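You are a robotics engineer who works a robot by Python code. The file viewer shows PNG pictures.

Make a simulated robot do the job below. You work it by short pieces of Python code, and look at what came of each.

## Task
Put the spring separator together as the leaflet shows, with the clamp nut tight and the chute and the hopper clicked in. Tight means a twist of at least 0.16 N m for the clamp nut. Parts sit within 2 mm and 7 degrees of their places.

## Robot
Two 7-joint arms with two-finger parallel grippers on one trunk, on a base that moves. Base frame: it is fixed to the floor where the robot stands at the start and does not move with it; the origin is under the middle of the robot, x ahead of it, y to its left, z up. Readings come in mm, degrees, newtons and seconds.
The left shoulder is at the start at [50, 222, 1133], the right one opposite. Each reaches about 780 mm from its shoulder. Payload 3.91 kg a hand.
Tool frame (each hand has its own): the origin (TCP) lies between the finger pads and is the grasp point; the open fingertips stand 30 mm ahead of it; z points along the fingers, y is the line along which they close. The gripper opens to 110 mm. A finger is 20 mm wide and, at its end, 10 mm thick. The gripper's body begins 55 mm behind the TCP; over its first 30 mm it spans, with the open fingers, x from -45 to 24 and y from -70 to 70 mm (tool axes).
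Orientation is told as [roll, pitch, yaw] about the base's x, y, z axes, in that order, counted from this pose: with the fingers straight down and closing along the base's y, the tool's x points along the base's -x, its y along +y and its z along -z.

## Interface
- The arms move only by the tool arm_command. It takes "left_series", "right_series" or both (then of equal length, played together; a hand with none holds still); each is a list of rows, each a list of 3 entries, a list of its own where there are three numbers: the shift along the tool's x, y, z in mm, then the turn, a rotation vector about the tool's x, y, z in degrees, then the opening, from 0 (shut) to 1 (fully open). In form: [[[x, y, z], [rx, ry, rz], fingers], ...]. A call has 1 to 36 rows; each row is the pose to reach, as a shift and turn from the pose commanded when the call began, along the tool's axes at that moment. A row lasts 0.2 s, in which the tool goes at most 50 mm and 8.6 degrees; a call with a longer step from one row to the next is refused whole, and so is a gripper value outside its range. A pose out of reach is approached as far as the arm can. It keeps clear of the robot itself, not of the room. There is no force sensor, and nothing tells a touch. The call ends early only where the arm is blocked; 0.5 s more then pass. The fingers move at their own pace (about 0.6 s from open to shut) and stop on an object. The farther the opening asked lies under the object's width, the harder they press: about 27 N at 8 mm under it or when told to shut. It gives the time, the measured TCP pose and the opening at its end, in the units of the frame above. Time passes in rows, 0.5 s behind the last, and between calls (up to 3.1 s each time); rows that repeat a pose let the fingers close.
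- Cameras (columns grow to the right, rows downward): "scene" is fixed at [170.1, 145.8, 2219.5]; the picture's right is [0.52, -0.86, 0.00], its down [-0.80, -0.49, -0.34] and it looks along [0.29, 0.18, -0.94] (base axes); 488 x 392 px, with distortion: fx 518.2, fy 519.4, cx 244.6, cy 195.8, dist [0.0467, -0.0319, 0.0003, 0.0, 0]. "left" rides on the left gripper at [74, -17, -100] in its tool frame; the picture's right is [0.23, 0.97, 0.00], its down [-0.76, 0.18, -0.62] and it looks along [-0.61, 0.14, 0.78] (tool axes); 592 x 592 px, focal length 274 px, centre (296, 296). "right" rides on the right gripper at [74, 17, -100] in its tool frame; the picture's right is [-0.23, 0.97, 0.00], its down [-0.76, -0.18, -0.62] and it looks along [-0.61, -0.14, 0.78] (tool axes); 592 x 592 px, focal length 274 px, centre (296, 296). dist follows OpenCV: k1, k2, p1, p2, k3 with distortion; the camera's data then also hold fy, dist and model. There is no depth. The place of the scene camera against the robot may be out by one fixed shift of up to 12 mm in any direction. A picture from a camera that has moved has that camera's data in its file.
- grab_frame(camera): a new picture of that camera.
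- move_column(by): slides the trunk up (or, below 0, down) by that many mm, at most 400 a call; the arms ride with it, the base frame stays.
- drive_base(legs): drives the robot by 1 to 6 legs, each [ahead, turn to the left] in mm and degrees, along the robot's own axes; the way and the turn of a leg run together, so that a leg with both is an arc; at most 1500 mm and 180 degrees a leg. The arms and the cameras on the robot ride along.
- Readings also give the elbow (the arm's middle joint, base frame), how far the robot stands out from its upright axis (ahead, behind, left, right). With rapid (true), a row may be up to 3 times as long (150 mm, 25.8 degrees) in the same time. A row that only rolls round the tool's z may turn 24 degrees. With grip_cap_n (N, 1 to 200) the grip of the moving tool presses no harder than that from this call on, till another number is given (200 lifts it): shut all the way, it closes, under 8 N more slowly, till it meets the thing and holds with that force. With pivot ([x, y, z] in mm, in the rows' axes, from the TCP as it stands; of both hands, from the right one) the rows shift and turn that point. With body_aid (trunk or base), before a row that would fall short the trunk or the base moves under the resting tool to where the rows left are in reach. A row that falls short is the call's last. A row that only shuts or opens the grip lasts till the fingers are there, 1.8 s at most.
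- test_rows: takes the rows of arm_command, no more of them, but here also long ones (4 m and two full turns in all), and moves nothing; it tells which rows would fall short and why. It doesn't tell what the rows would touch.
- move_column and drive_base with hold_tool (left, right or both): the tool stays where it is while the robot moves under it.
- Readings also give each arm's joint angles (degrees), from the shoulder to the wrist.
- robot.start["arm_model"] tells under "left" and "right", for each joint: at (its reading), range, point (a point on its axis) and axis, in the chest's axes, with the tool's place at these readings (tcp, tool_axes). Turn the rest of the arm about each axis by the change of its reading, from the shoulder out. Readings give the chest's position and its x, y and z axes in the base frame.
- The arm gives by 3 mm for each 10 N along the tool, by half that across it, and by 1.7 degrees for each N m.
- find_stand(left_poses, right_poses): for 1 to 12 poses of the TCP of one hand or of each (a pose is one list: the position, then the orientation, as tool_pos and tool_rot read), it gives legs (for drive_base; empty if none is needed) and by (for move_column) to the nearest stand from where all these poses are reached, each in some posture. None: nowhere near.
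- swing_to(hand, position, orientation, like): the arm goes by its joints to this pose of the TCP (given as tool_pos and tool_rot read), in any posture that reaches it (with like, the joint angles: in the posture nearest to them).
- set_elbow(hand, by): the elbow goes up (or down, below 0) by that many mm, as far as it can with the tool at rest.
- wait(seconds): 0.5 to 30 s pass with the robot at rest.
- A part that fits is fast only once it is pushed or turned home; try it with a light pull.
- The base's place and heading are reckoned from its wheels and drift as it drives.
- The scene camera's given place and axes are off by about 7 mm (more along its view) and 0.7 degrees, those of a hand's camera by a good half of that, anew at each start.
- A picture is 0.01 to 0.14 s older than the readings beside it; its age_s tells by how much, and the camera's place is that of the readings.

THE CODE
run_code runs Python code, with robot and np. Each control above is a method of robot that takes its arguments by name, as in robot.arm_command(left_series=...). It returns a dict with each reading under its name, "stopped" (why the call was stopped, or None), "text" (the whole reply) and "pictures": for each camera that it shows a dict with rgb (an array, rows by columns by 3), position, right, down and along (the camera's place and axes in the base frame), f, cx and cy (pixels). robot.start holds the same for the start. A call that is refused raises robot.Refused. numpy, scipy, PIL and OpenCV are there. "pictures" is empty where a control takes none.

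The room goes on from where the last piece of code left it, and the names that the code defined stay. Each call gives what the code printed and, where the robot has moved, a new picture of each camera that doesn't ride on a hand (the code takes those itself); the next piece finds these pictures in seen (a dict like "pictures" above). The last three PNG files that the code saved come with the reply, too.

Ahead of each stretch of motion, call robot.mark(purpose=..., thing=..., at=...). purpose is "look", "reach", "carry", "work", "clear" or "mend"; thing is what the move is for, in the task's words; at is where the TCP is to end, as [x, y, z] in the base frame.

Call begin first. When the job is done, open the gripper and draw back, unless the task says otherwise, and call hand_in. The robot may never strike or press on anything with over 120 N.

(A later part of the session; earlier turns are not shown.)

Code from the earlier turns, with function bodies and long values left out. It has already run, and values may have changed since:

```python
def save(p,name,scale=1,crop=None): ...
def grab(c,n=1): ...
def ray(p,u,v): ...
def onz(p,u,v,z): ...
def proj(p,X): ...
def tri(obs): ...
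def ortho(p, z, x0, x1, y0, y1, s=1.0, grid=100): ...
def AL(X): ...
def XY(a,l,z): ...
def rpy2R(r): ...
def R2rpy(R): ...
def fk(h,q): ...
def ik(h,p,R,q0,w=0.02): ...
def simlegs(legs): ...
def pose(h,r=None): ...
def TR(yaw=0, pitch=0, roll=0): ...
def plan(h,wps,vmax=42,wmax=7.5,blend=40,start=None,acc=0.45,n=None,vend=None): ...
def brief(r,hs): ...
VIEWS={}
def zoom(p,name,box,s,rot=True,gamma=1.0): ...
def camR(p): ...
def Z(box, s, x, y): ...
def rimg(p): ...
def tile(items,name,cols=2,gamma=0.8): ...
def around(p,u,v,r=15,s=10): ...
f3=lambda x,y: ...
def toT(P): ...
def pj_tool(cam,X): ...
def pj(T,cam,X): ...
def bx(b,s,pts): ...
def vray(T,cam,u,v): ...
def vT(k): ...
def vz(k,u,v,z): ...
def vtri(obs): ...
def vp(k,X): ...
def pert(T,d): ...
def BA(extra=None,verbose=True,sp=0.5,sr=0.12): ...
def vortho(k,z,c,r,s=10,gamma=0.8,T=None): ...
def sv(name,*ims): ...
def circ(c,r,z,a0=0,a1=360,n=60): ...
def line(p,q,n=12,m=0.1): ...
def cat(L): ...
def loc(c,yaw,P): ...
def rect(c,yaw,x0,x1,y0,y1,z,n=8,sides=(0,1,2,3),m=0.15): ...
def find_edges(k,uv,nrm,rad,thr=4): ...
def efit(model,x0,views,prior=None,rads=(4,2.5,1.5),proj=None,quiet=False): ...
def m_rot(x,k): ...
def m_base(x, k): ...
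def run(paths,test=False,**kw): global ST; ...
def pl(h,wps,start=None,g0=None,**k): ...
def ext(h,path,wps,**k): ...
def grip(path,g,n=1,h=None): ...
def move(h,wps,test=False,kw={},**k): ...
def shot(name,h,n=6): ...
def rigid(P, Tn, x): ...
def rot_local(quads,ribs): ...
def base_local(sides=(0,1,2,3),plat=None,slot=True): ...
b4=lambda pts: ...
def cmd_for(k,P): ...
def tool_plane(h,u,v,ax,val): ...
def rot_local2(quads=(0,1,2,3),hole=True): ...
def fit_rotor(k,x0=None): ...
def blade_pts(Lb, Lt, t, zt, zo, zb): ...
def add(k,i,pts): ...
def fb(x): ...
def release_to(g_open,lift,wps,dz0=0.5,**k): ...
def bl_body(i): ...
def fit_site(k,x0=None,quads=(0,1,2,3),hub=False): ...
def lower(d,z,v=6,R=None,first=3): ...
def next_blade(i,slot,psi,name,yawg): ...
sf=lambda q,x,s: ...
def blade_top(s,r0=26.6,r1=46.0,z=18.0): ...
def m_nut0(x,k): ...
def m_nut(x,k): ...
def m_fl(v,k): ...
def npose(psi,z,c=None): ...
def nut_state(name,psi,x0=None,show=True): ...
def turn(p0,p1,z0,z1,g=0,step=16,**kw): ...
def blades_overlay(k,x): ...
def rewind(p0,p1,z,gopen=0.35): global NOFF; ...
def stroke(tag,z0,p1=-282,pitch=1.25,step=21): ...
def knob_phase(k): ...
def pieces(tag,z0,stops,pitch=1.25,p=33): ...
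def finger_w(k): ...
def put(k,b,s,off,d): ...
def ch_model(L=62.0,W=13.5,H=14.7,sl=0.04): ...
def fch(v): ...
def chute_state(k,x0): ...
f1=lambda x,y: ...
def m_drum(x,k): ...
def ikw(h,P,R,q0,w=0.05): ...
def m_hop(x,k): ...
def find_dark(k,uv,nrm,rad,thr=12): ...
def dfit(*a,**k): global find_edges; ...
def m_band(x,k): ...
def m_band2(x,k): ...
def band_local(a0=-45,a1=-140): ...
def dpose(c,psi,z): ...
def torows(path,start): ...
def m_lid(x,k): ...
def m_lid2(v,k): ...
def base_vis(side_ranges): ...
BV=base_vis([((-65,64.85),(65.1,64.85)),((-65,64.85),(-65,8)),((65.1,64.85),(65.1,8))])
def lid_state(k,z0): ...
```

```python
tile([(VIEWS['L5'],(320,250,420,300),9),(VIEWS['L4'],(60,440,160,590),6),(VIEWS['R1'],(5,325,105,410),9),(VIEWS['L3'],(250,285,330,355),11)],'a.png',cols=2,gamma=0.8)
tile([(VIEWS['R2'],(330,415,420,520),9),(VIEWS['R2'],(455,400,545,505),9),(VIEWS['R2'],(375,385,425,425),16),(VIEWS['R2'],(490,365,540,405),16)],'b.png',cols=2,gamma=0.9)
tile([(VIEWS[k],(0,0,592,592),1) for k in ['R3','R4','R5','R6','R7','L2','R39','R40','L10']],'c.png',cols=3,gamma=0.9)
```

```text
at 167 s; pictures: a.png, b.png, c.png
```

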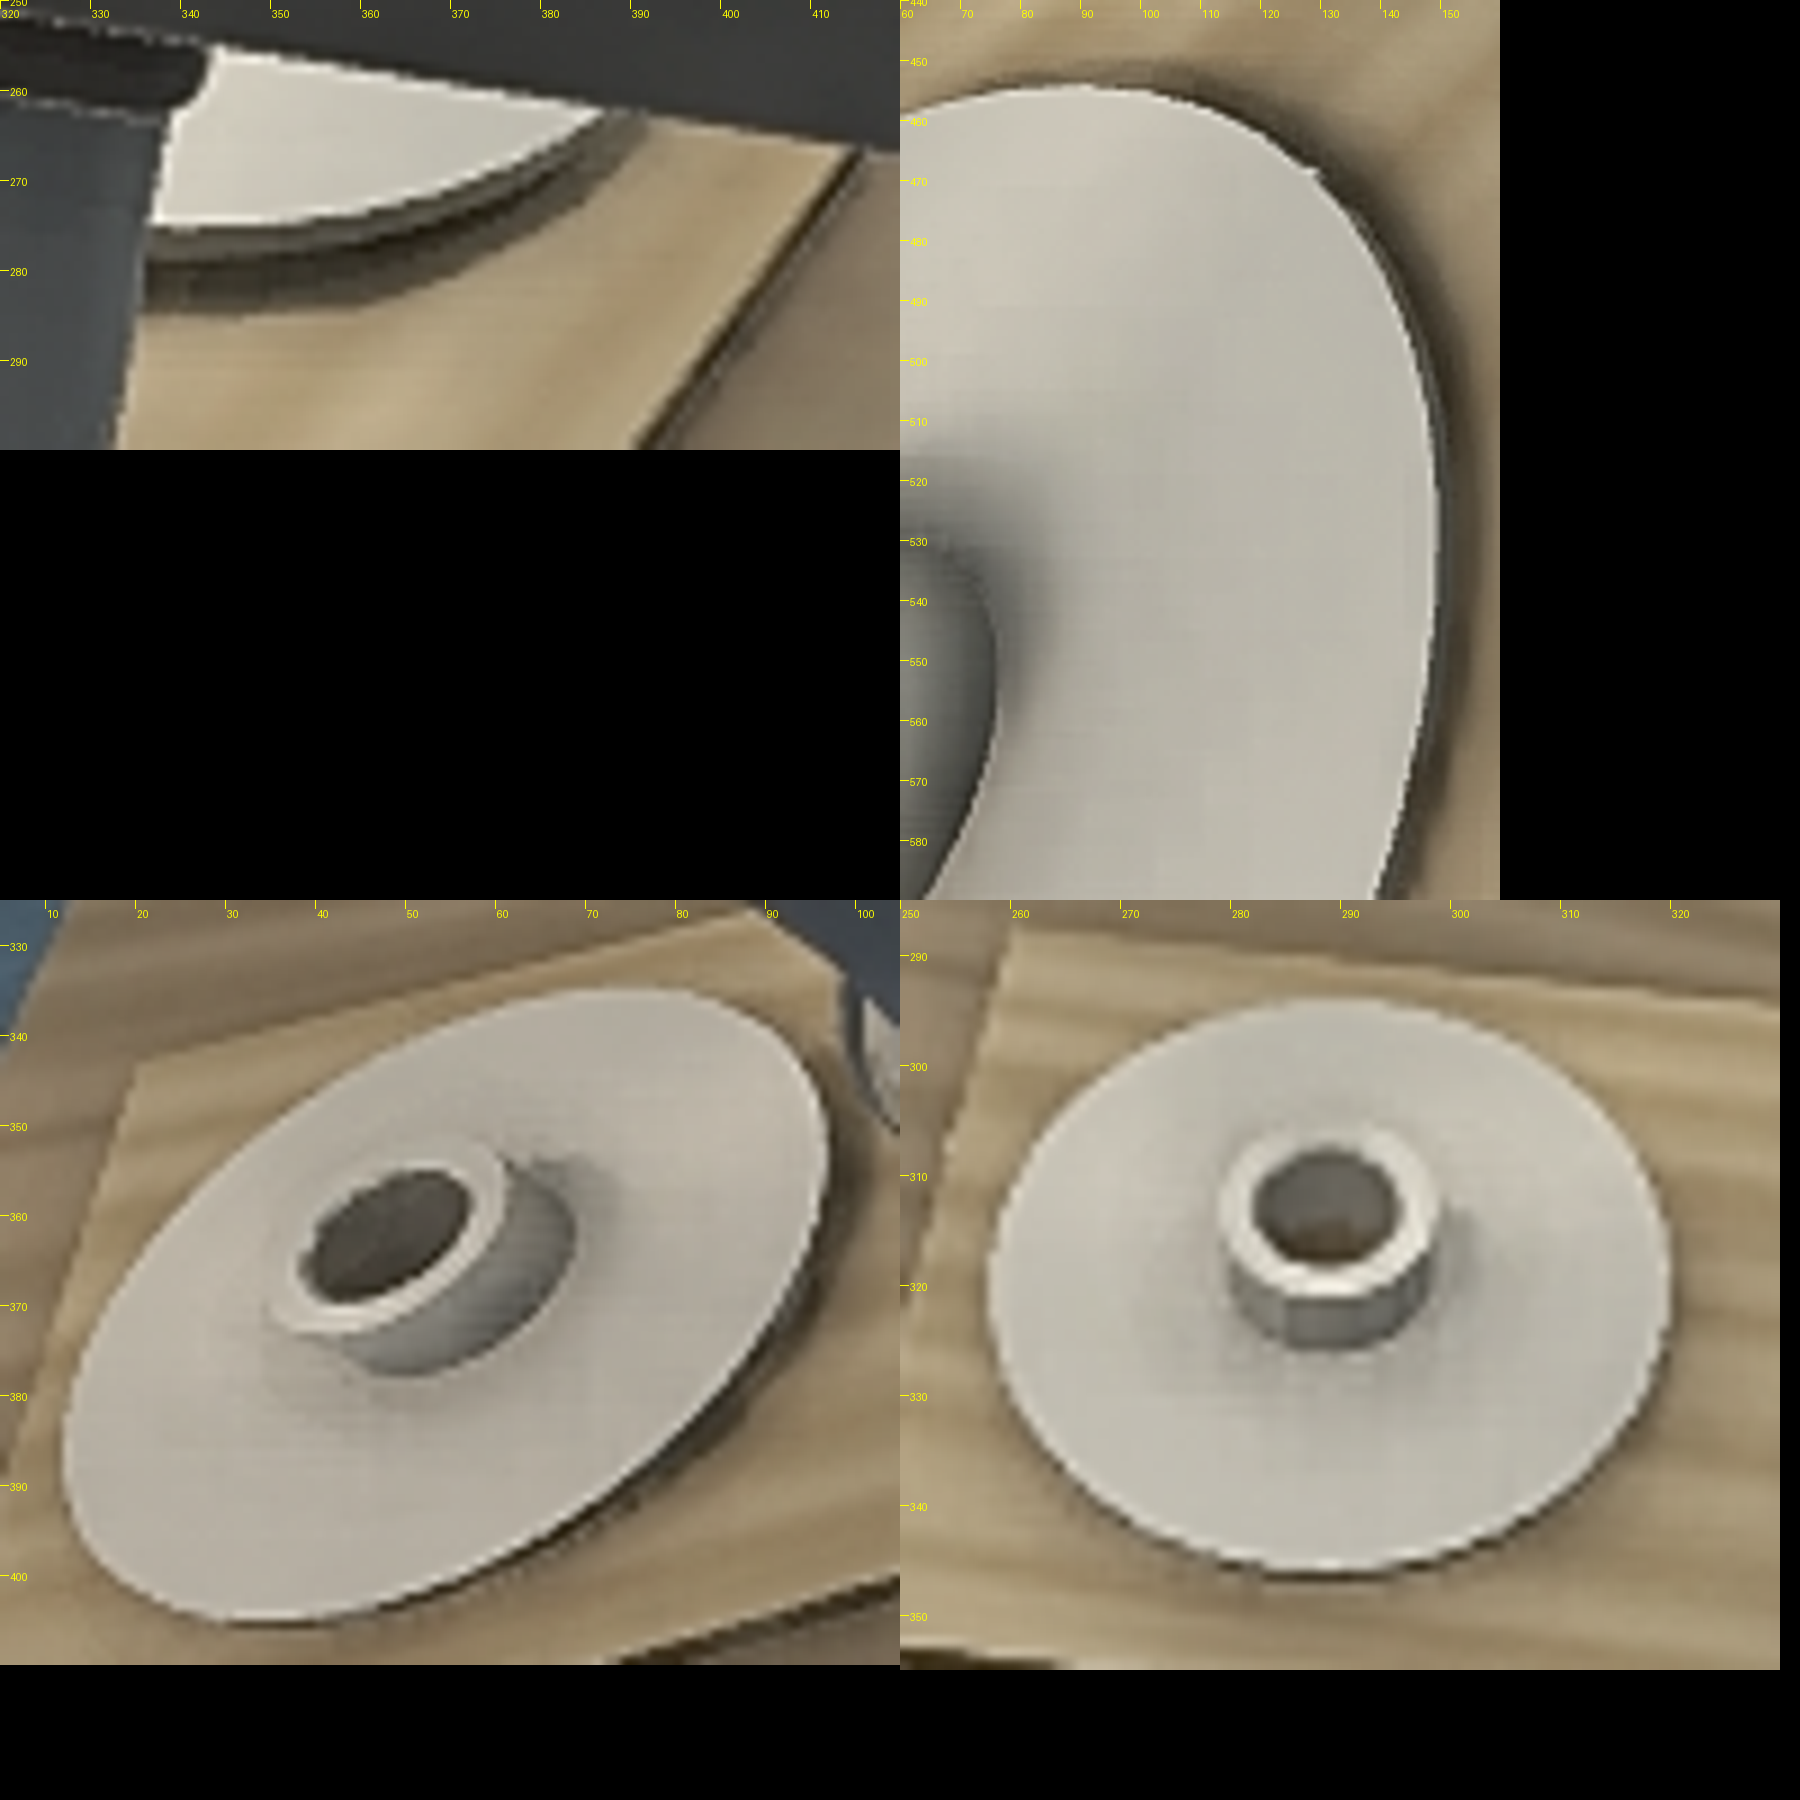

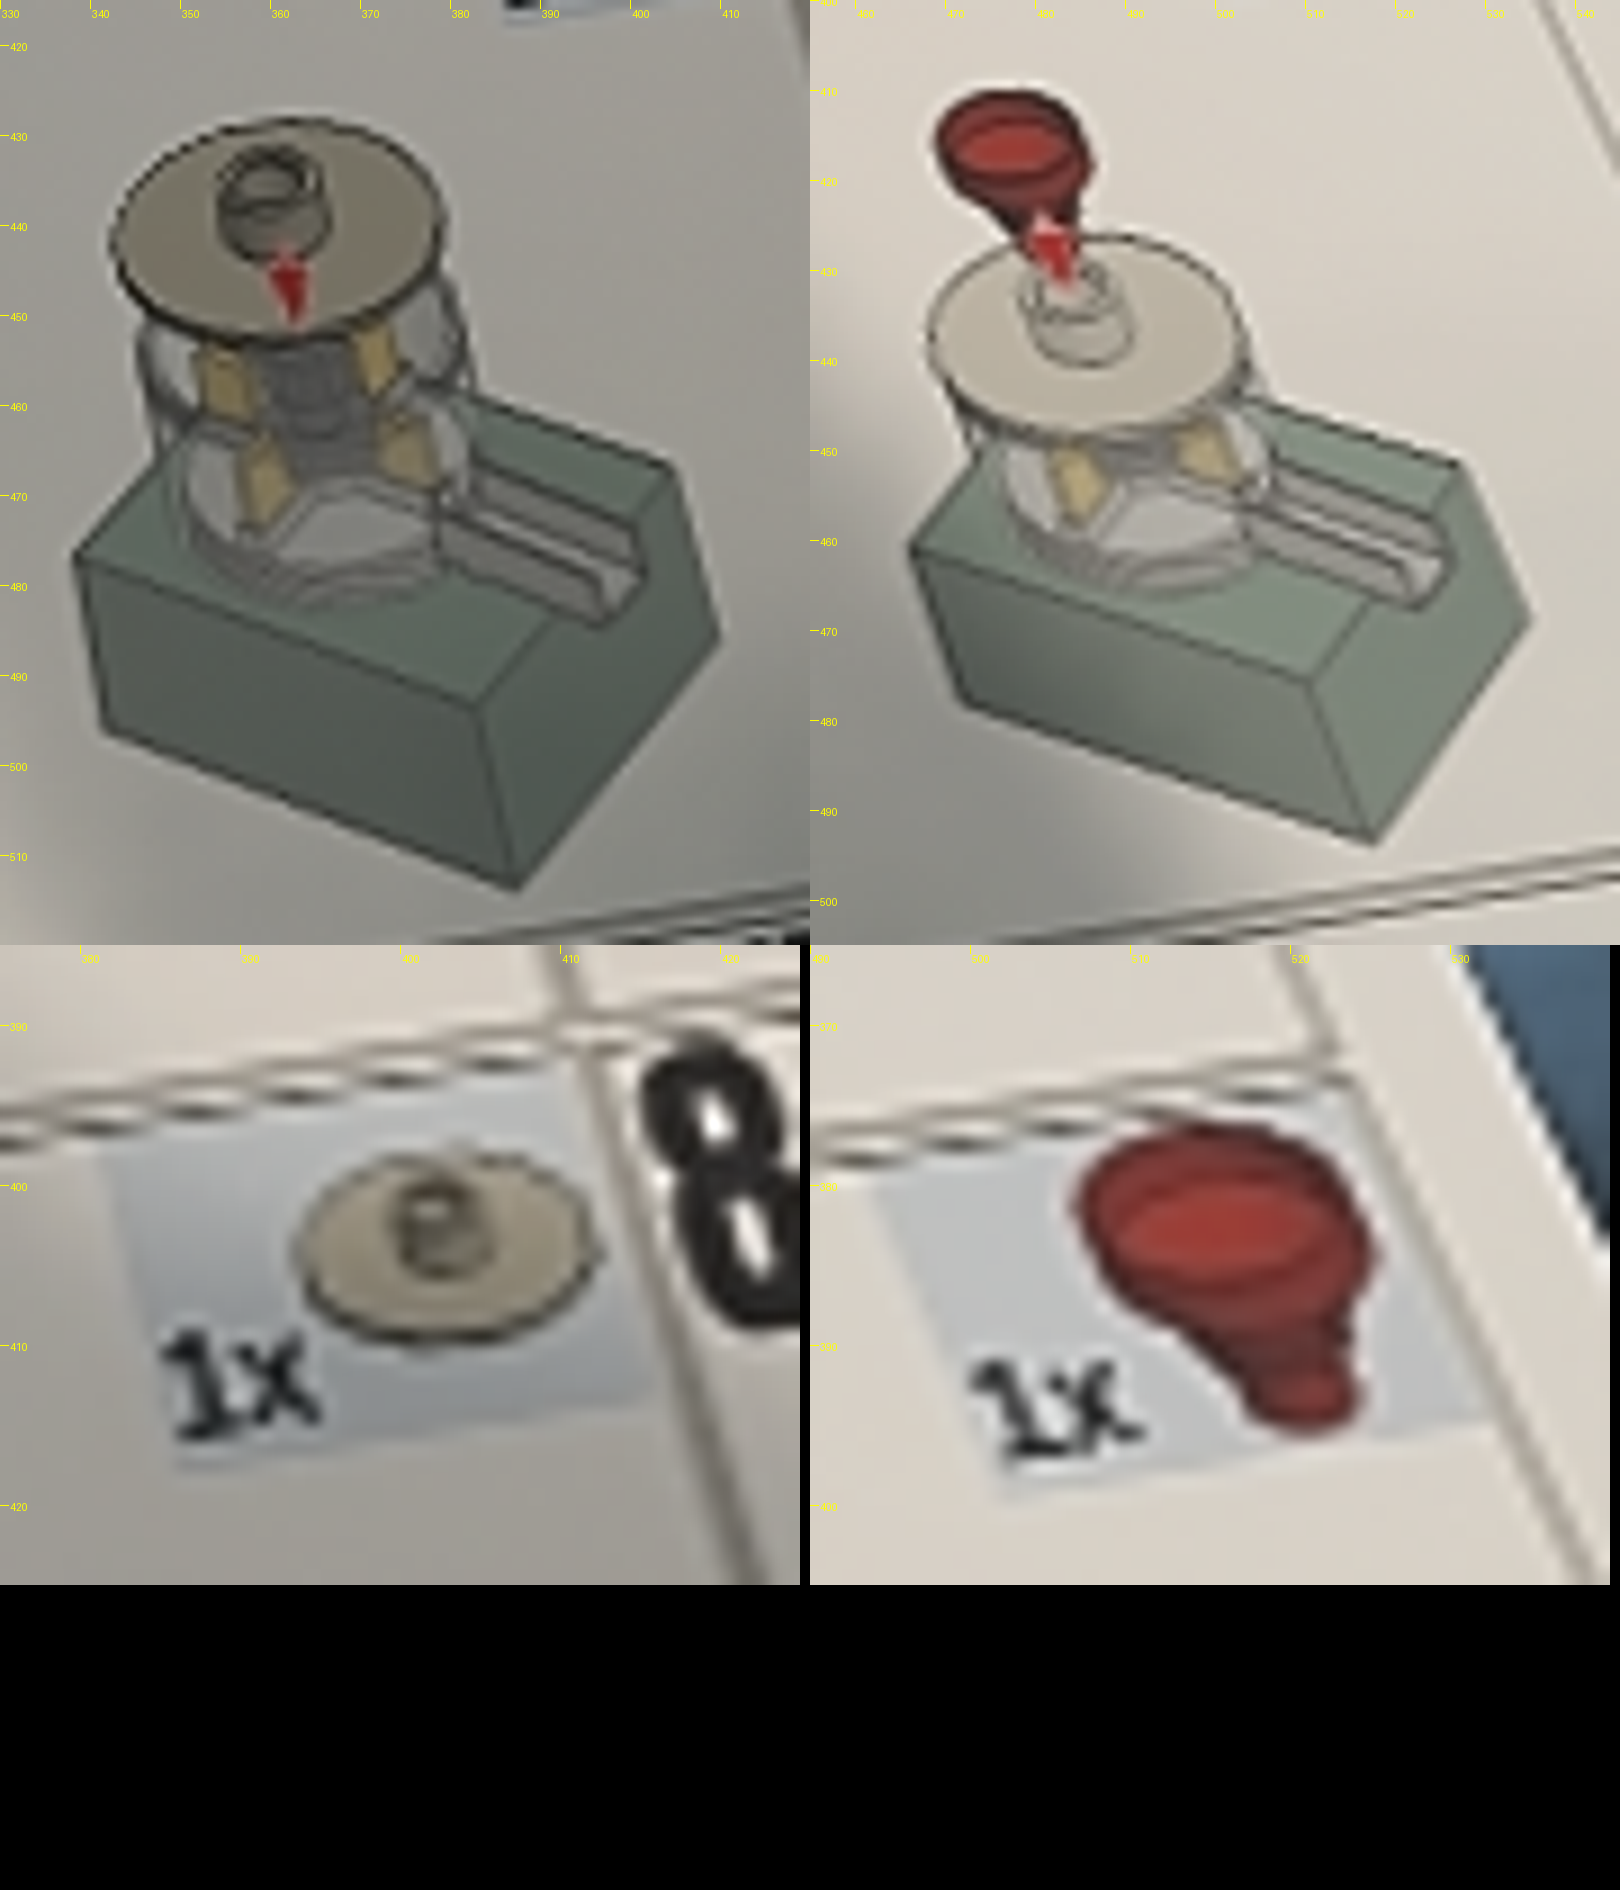

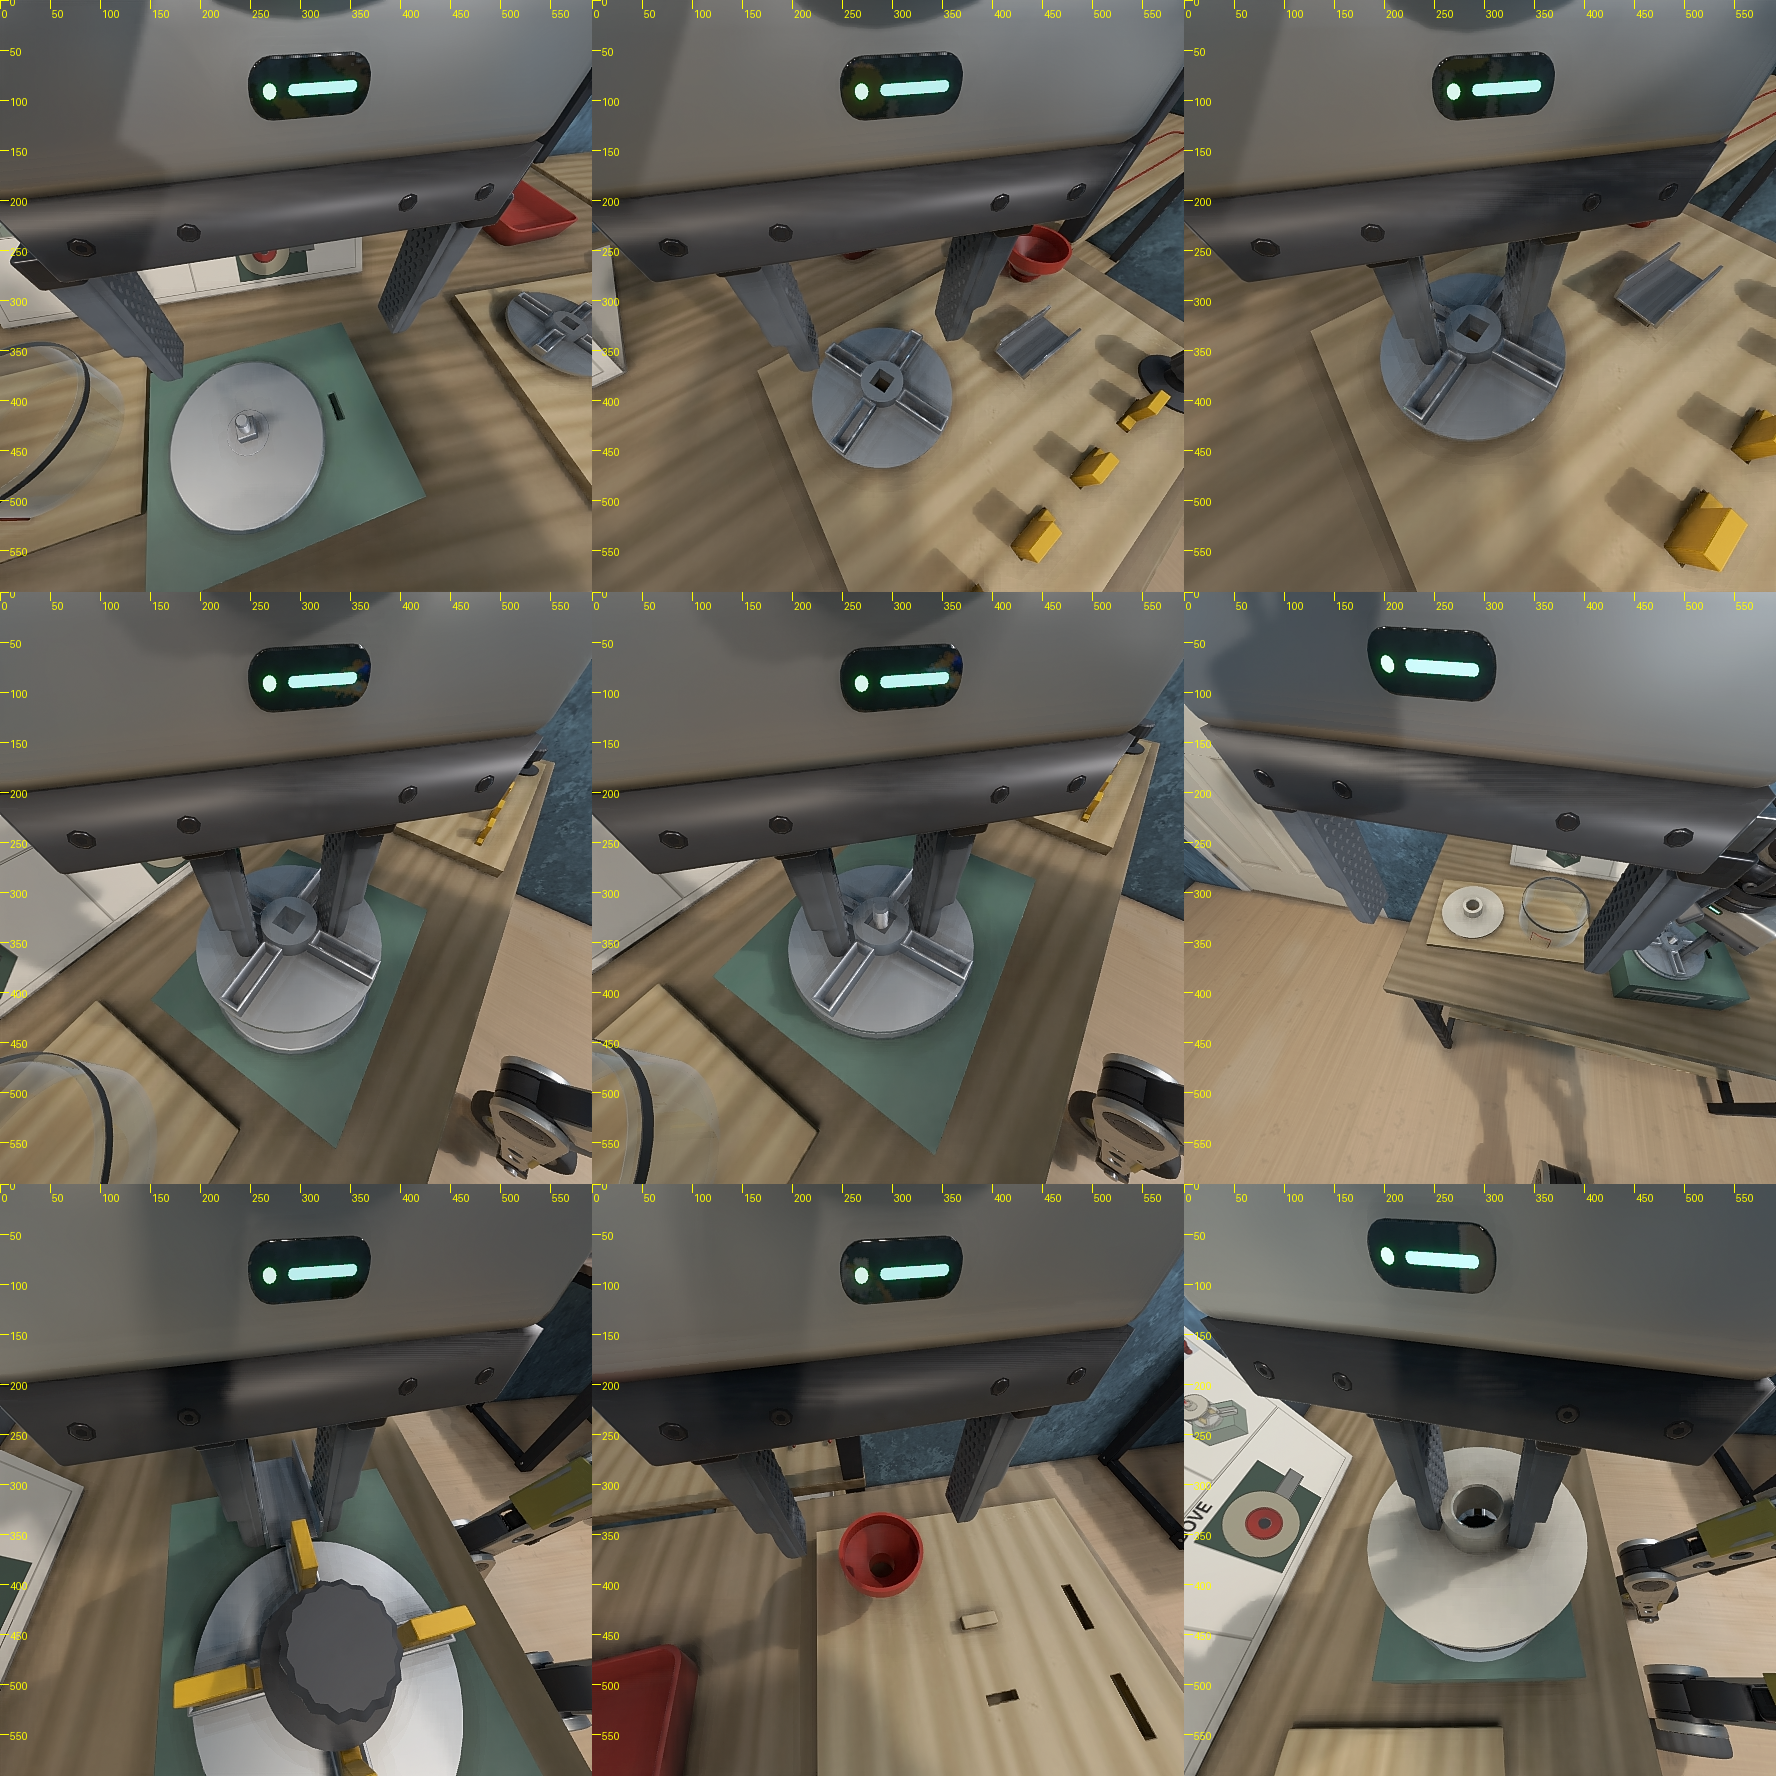

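```python
for nme in ['LID','lid','LD','DR','DRUM']:
    if nme in globals(): print(nme,globals()[nme])
k='L9';T=vT(k);print(T[0])
c9=efit(lambda v,k:cat([circ(v[:2],57.95,v[2],a,b,n) for a,b,n in [(-25,205,70),(240,300,20)]]),[T[0][0],T[0][1],814],[k],prior=[5,5,8],rads=(8,4,2,1.5))
k='L5';T=vT(k);cam=T[0]+T[1]@np.array([74,-17,-100]);print('cam',cam)
X=vz(k,346,275.0,c9[2]);print(X,np.hypot(*(X[:2]-c9[:2])))
for dz in [0,2,3,4,5,6,7,8]: print(dz,vp(k,(X-[0,0,dz])[None]))
im=rimg(VIEWS[k]).astype(float).mean(2)
print(np.round(im[270:290,342:350].mean(1)))
tile([(VIEWS['L5'],(320,250,420,300),16,[(vp('L5',circ(c9,57.95,c9[2]-dz,0,360,200)[0]),col) for dz,col in [(0,'red'),(3,'cyan'),(8,'yellow')]])],'a.png',cols=1,gamma=0.6)
tile([(VIEWS['L10'],(220,430,370,510),12),(VIEWS['L11'],(220,430,370,510),12)],'b.png',cols=1,gamma=0.9)
```

```text
[788.04 629.14 900.  ]
fit [788.1  628.74 815.68] sd [0.03 0.03 0.1 ] med px 0.1 n 90
cam [896.51 455.02 973.05]
[828.36 591.25 815.68] 55.010200899330236
0 [[346. 275.]]
2 [[345.63 276.75]]
3 [[345.44 277.61]]
4 [[345.26 278.46]]
5 [[345.08 279.32]]
6 [[344.9  280.16]]
7 [[344.72 281.  ]]
8 [[344.54 281.83]]
[187. 186. 185. 188. 213.  51.  57.  65.  46.  28.  35.  34.  38.  51.  61. 114. 130. 132. 132. 138.]
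at 167 s; pictures: a.png, b.png
```

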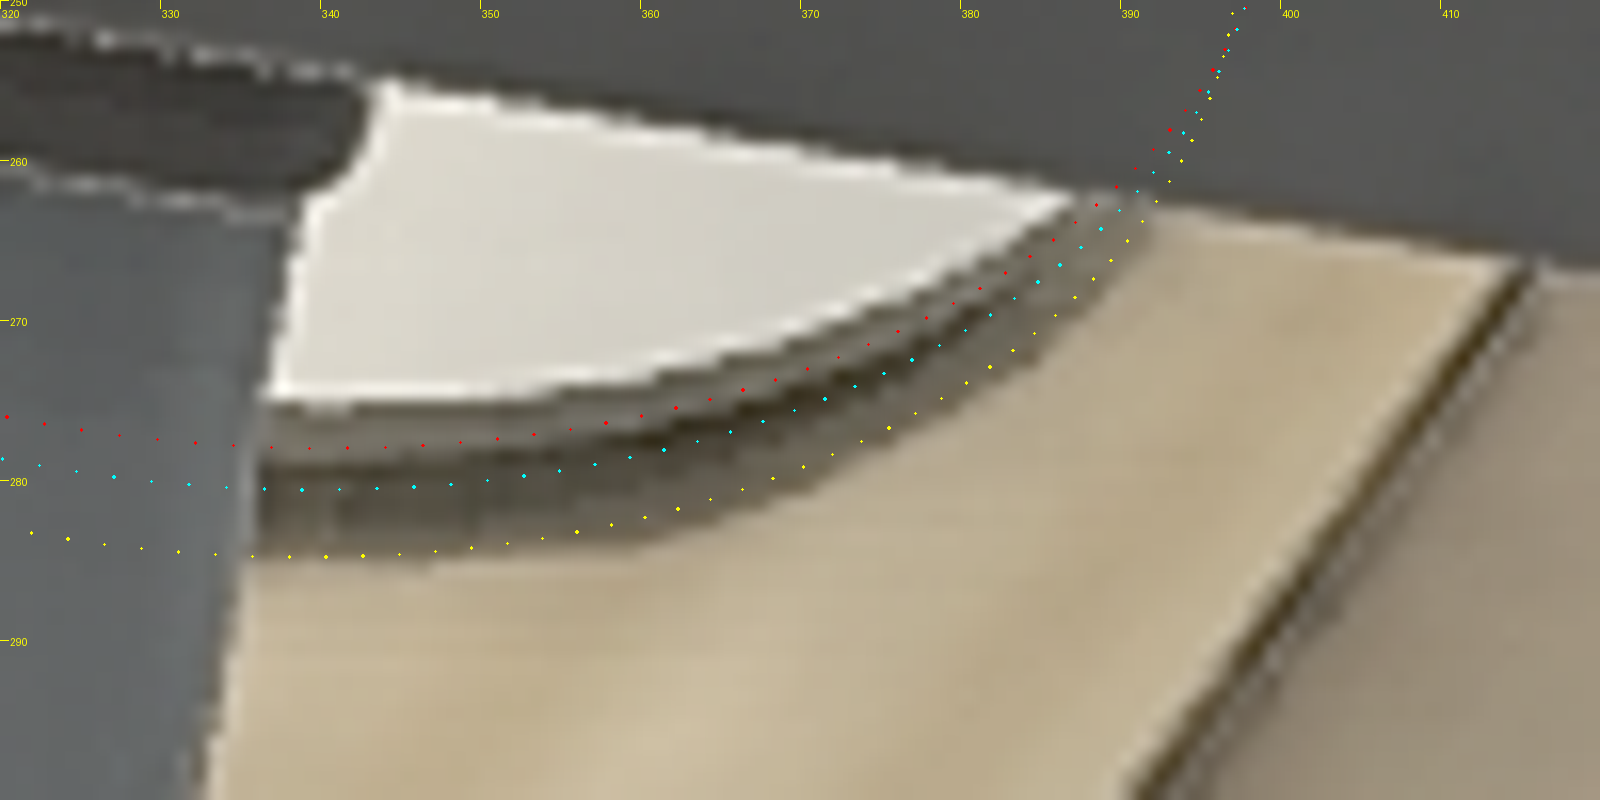

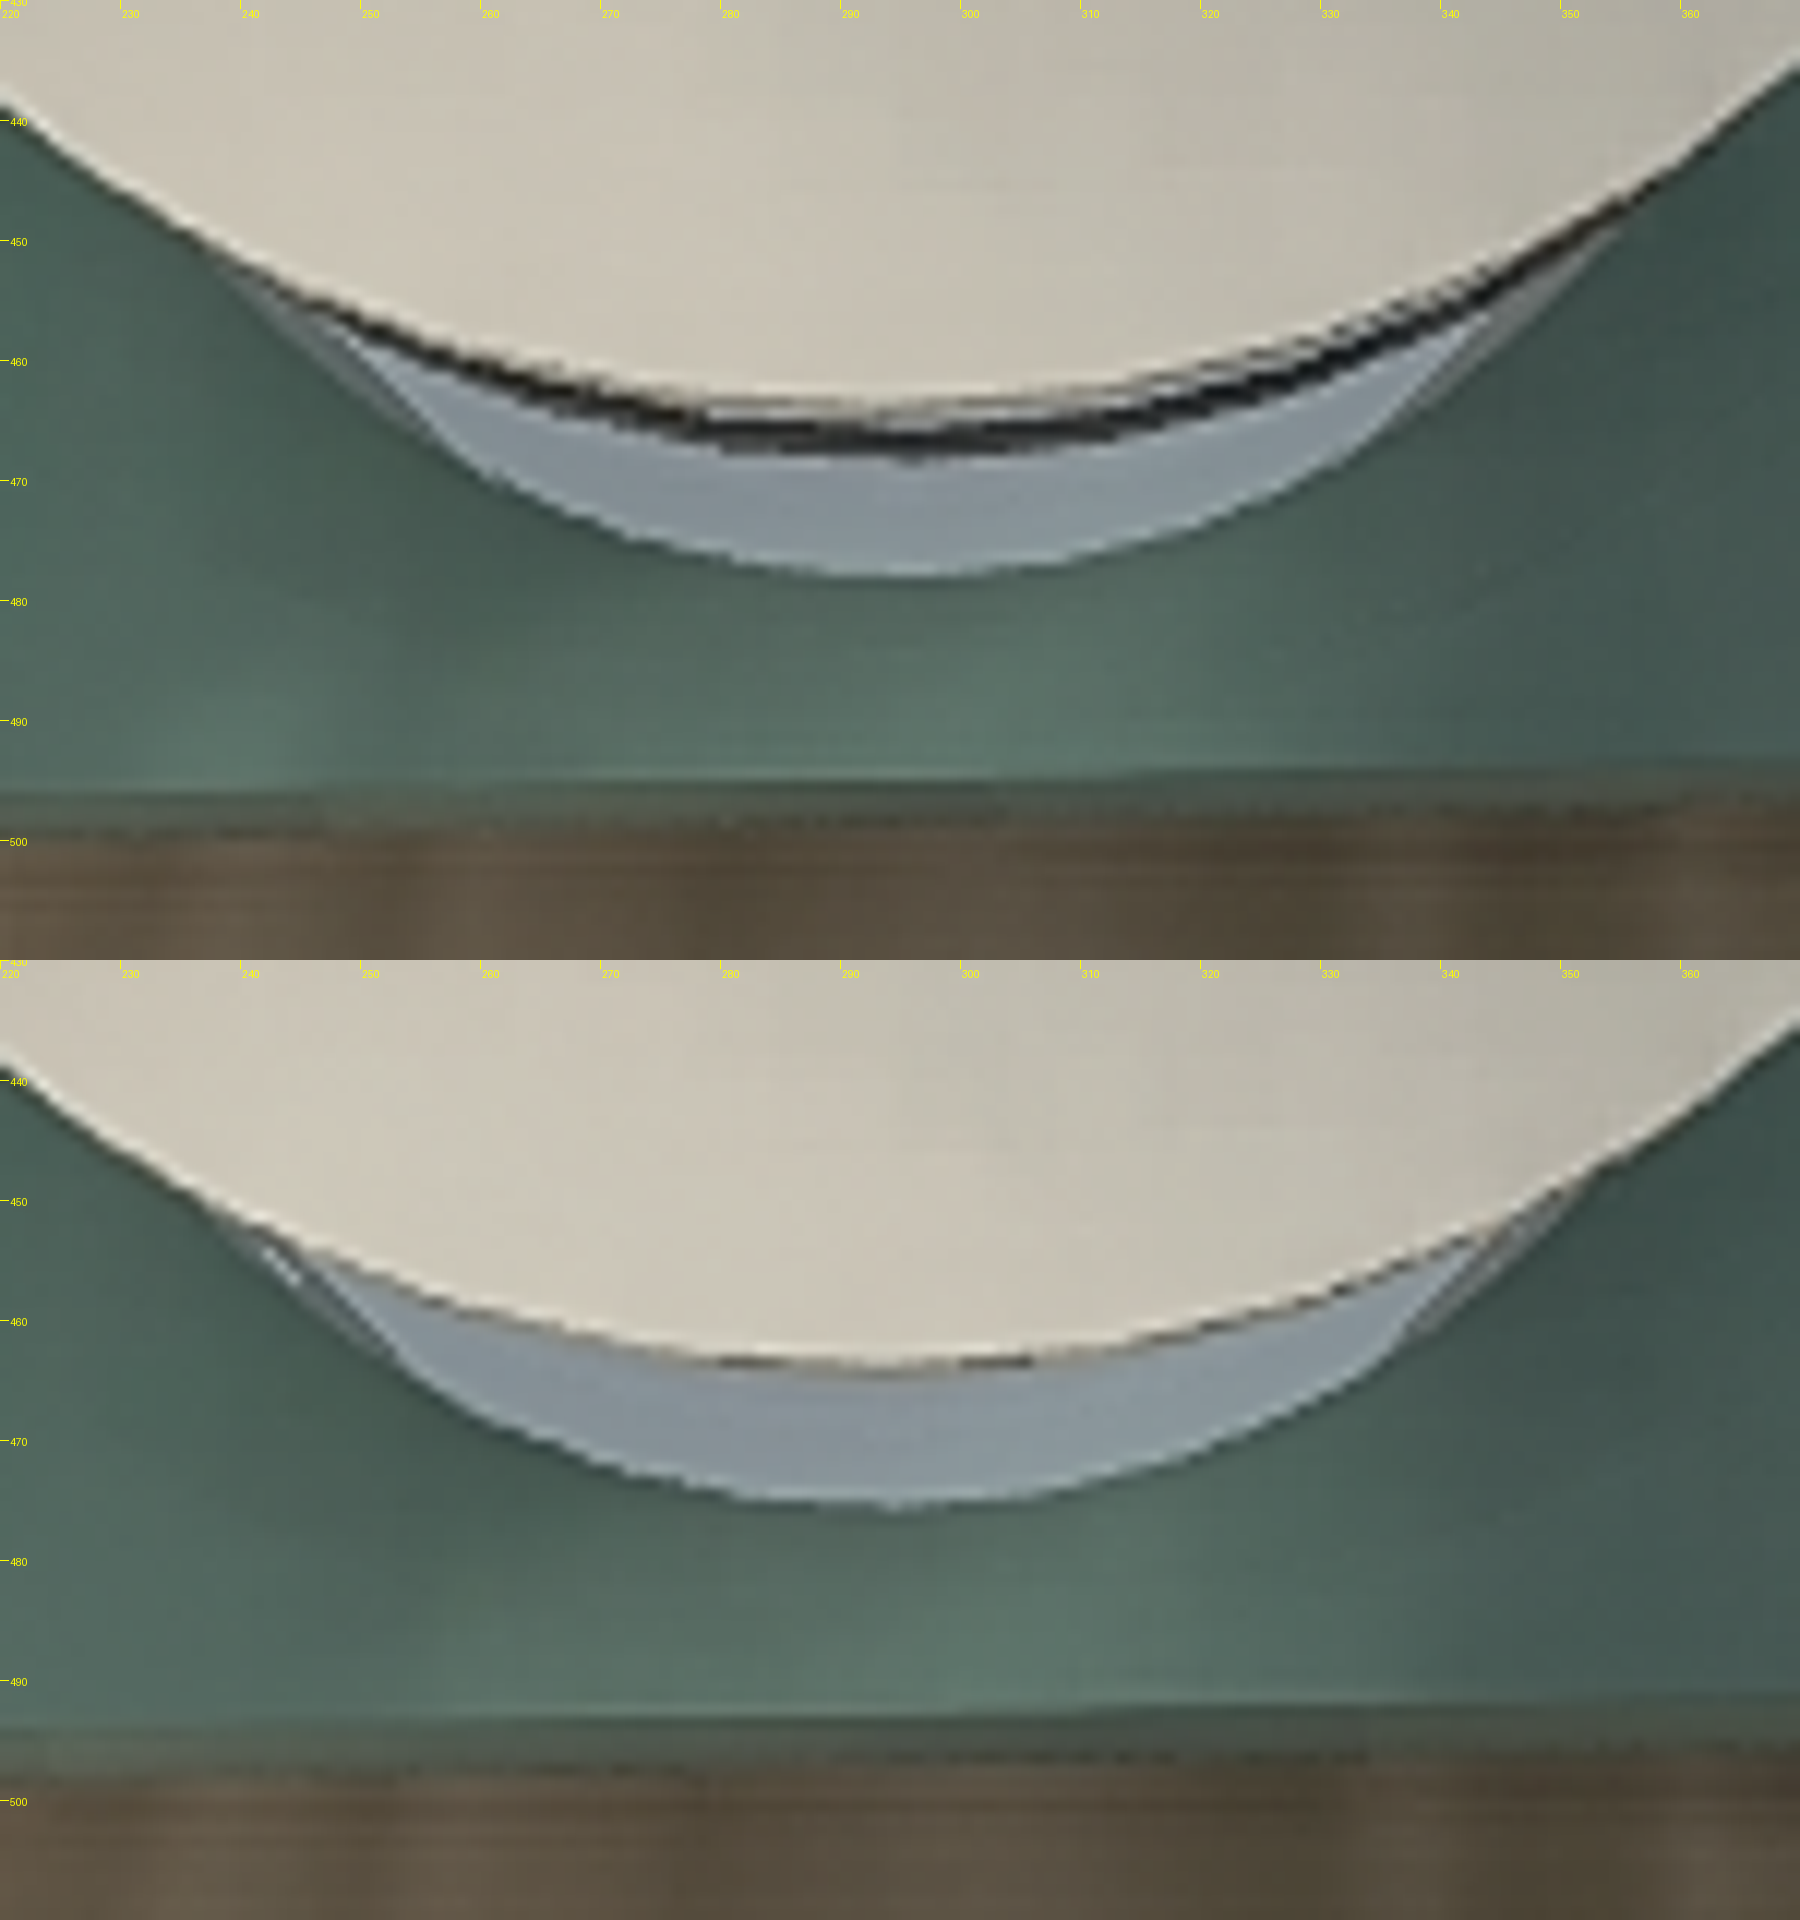

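```python
k='L8';T=vT(k);print(T[0],T[0]+T[1]@np.array([74,-17,-100]))
tile([(VIEWS['L8'],(40,215,320,455),7)],'a.png',cols=1,gamma=0.8)
tile([(VIEWS['L4'],(110,270,310,470),9)],'b.png',cols=1,gamma=0.8)
tile([(VIEWS['R3'],(0,330,140,540),6),(VIEWS['R6'],(0,440,170,592),6)],'c.png',cols=2,gamma=0.8)
```

```text
[709.91 354.6  925.8 ] [ 746.18  421.3  1025.8 ]
at 167 s; pictures: a.png, b.png
```

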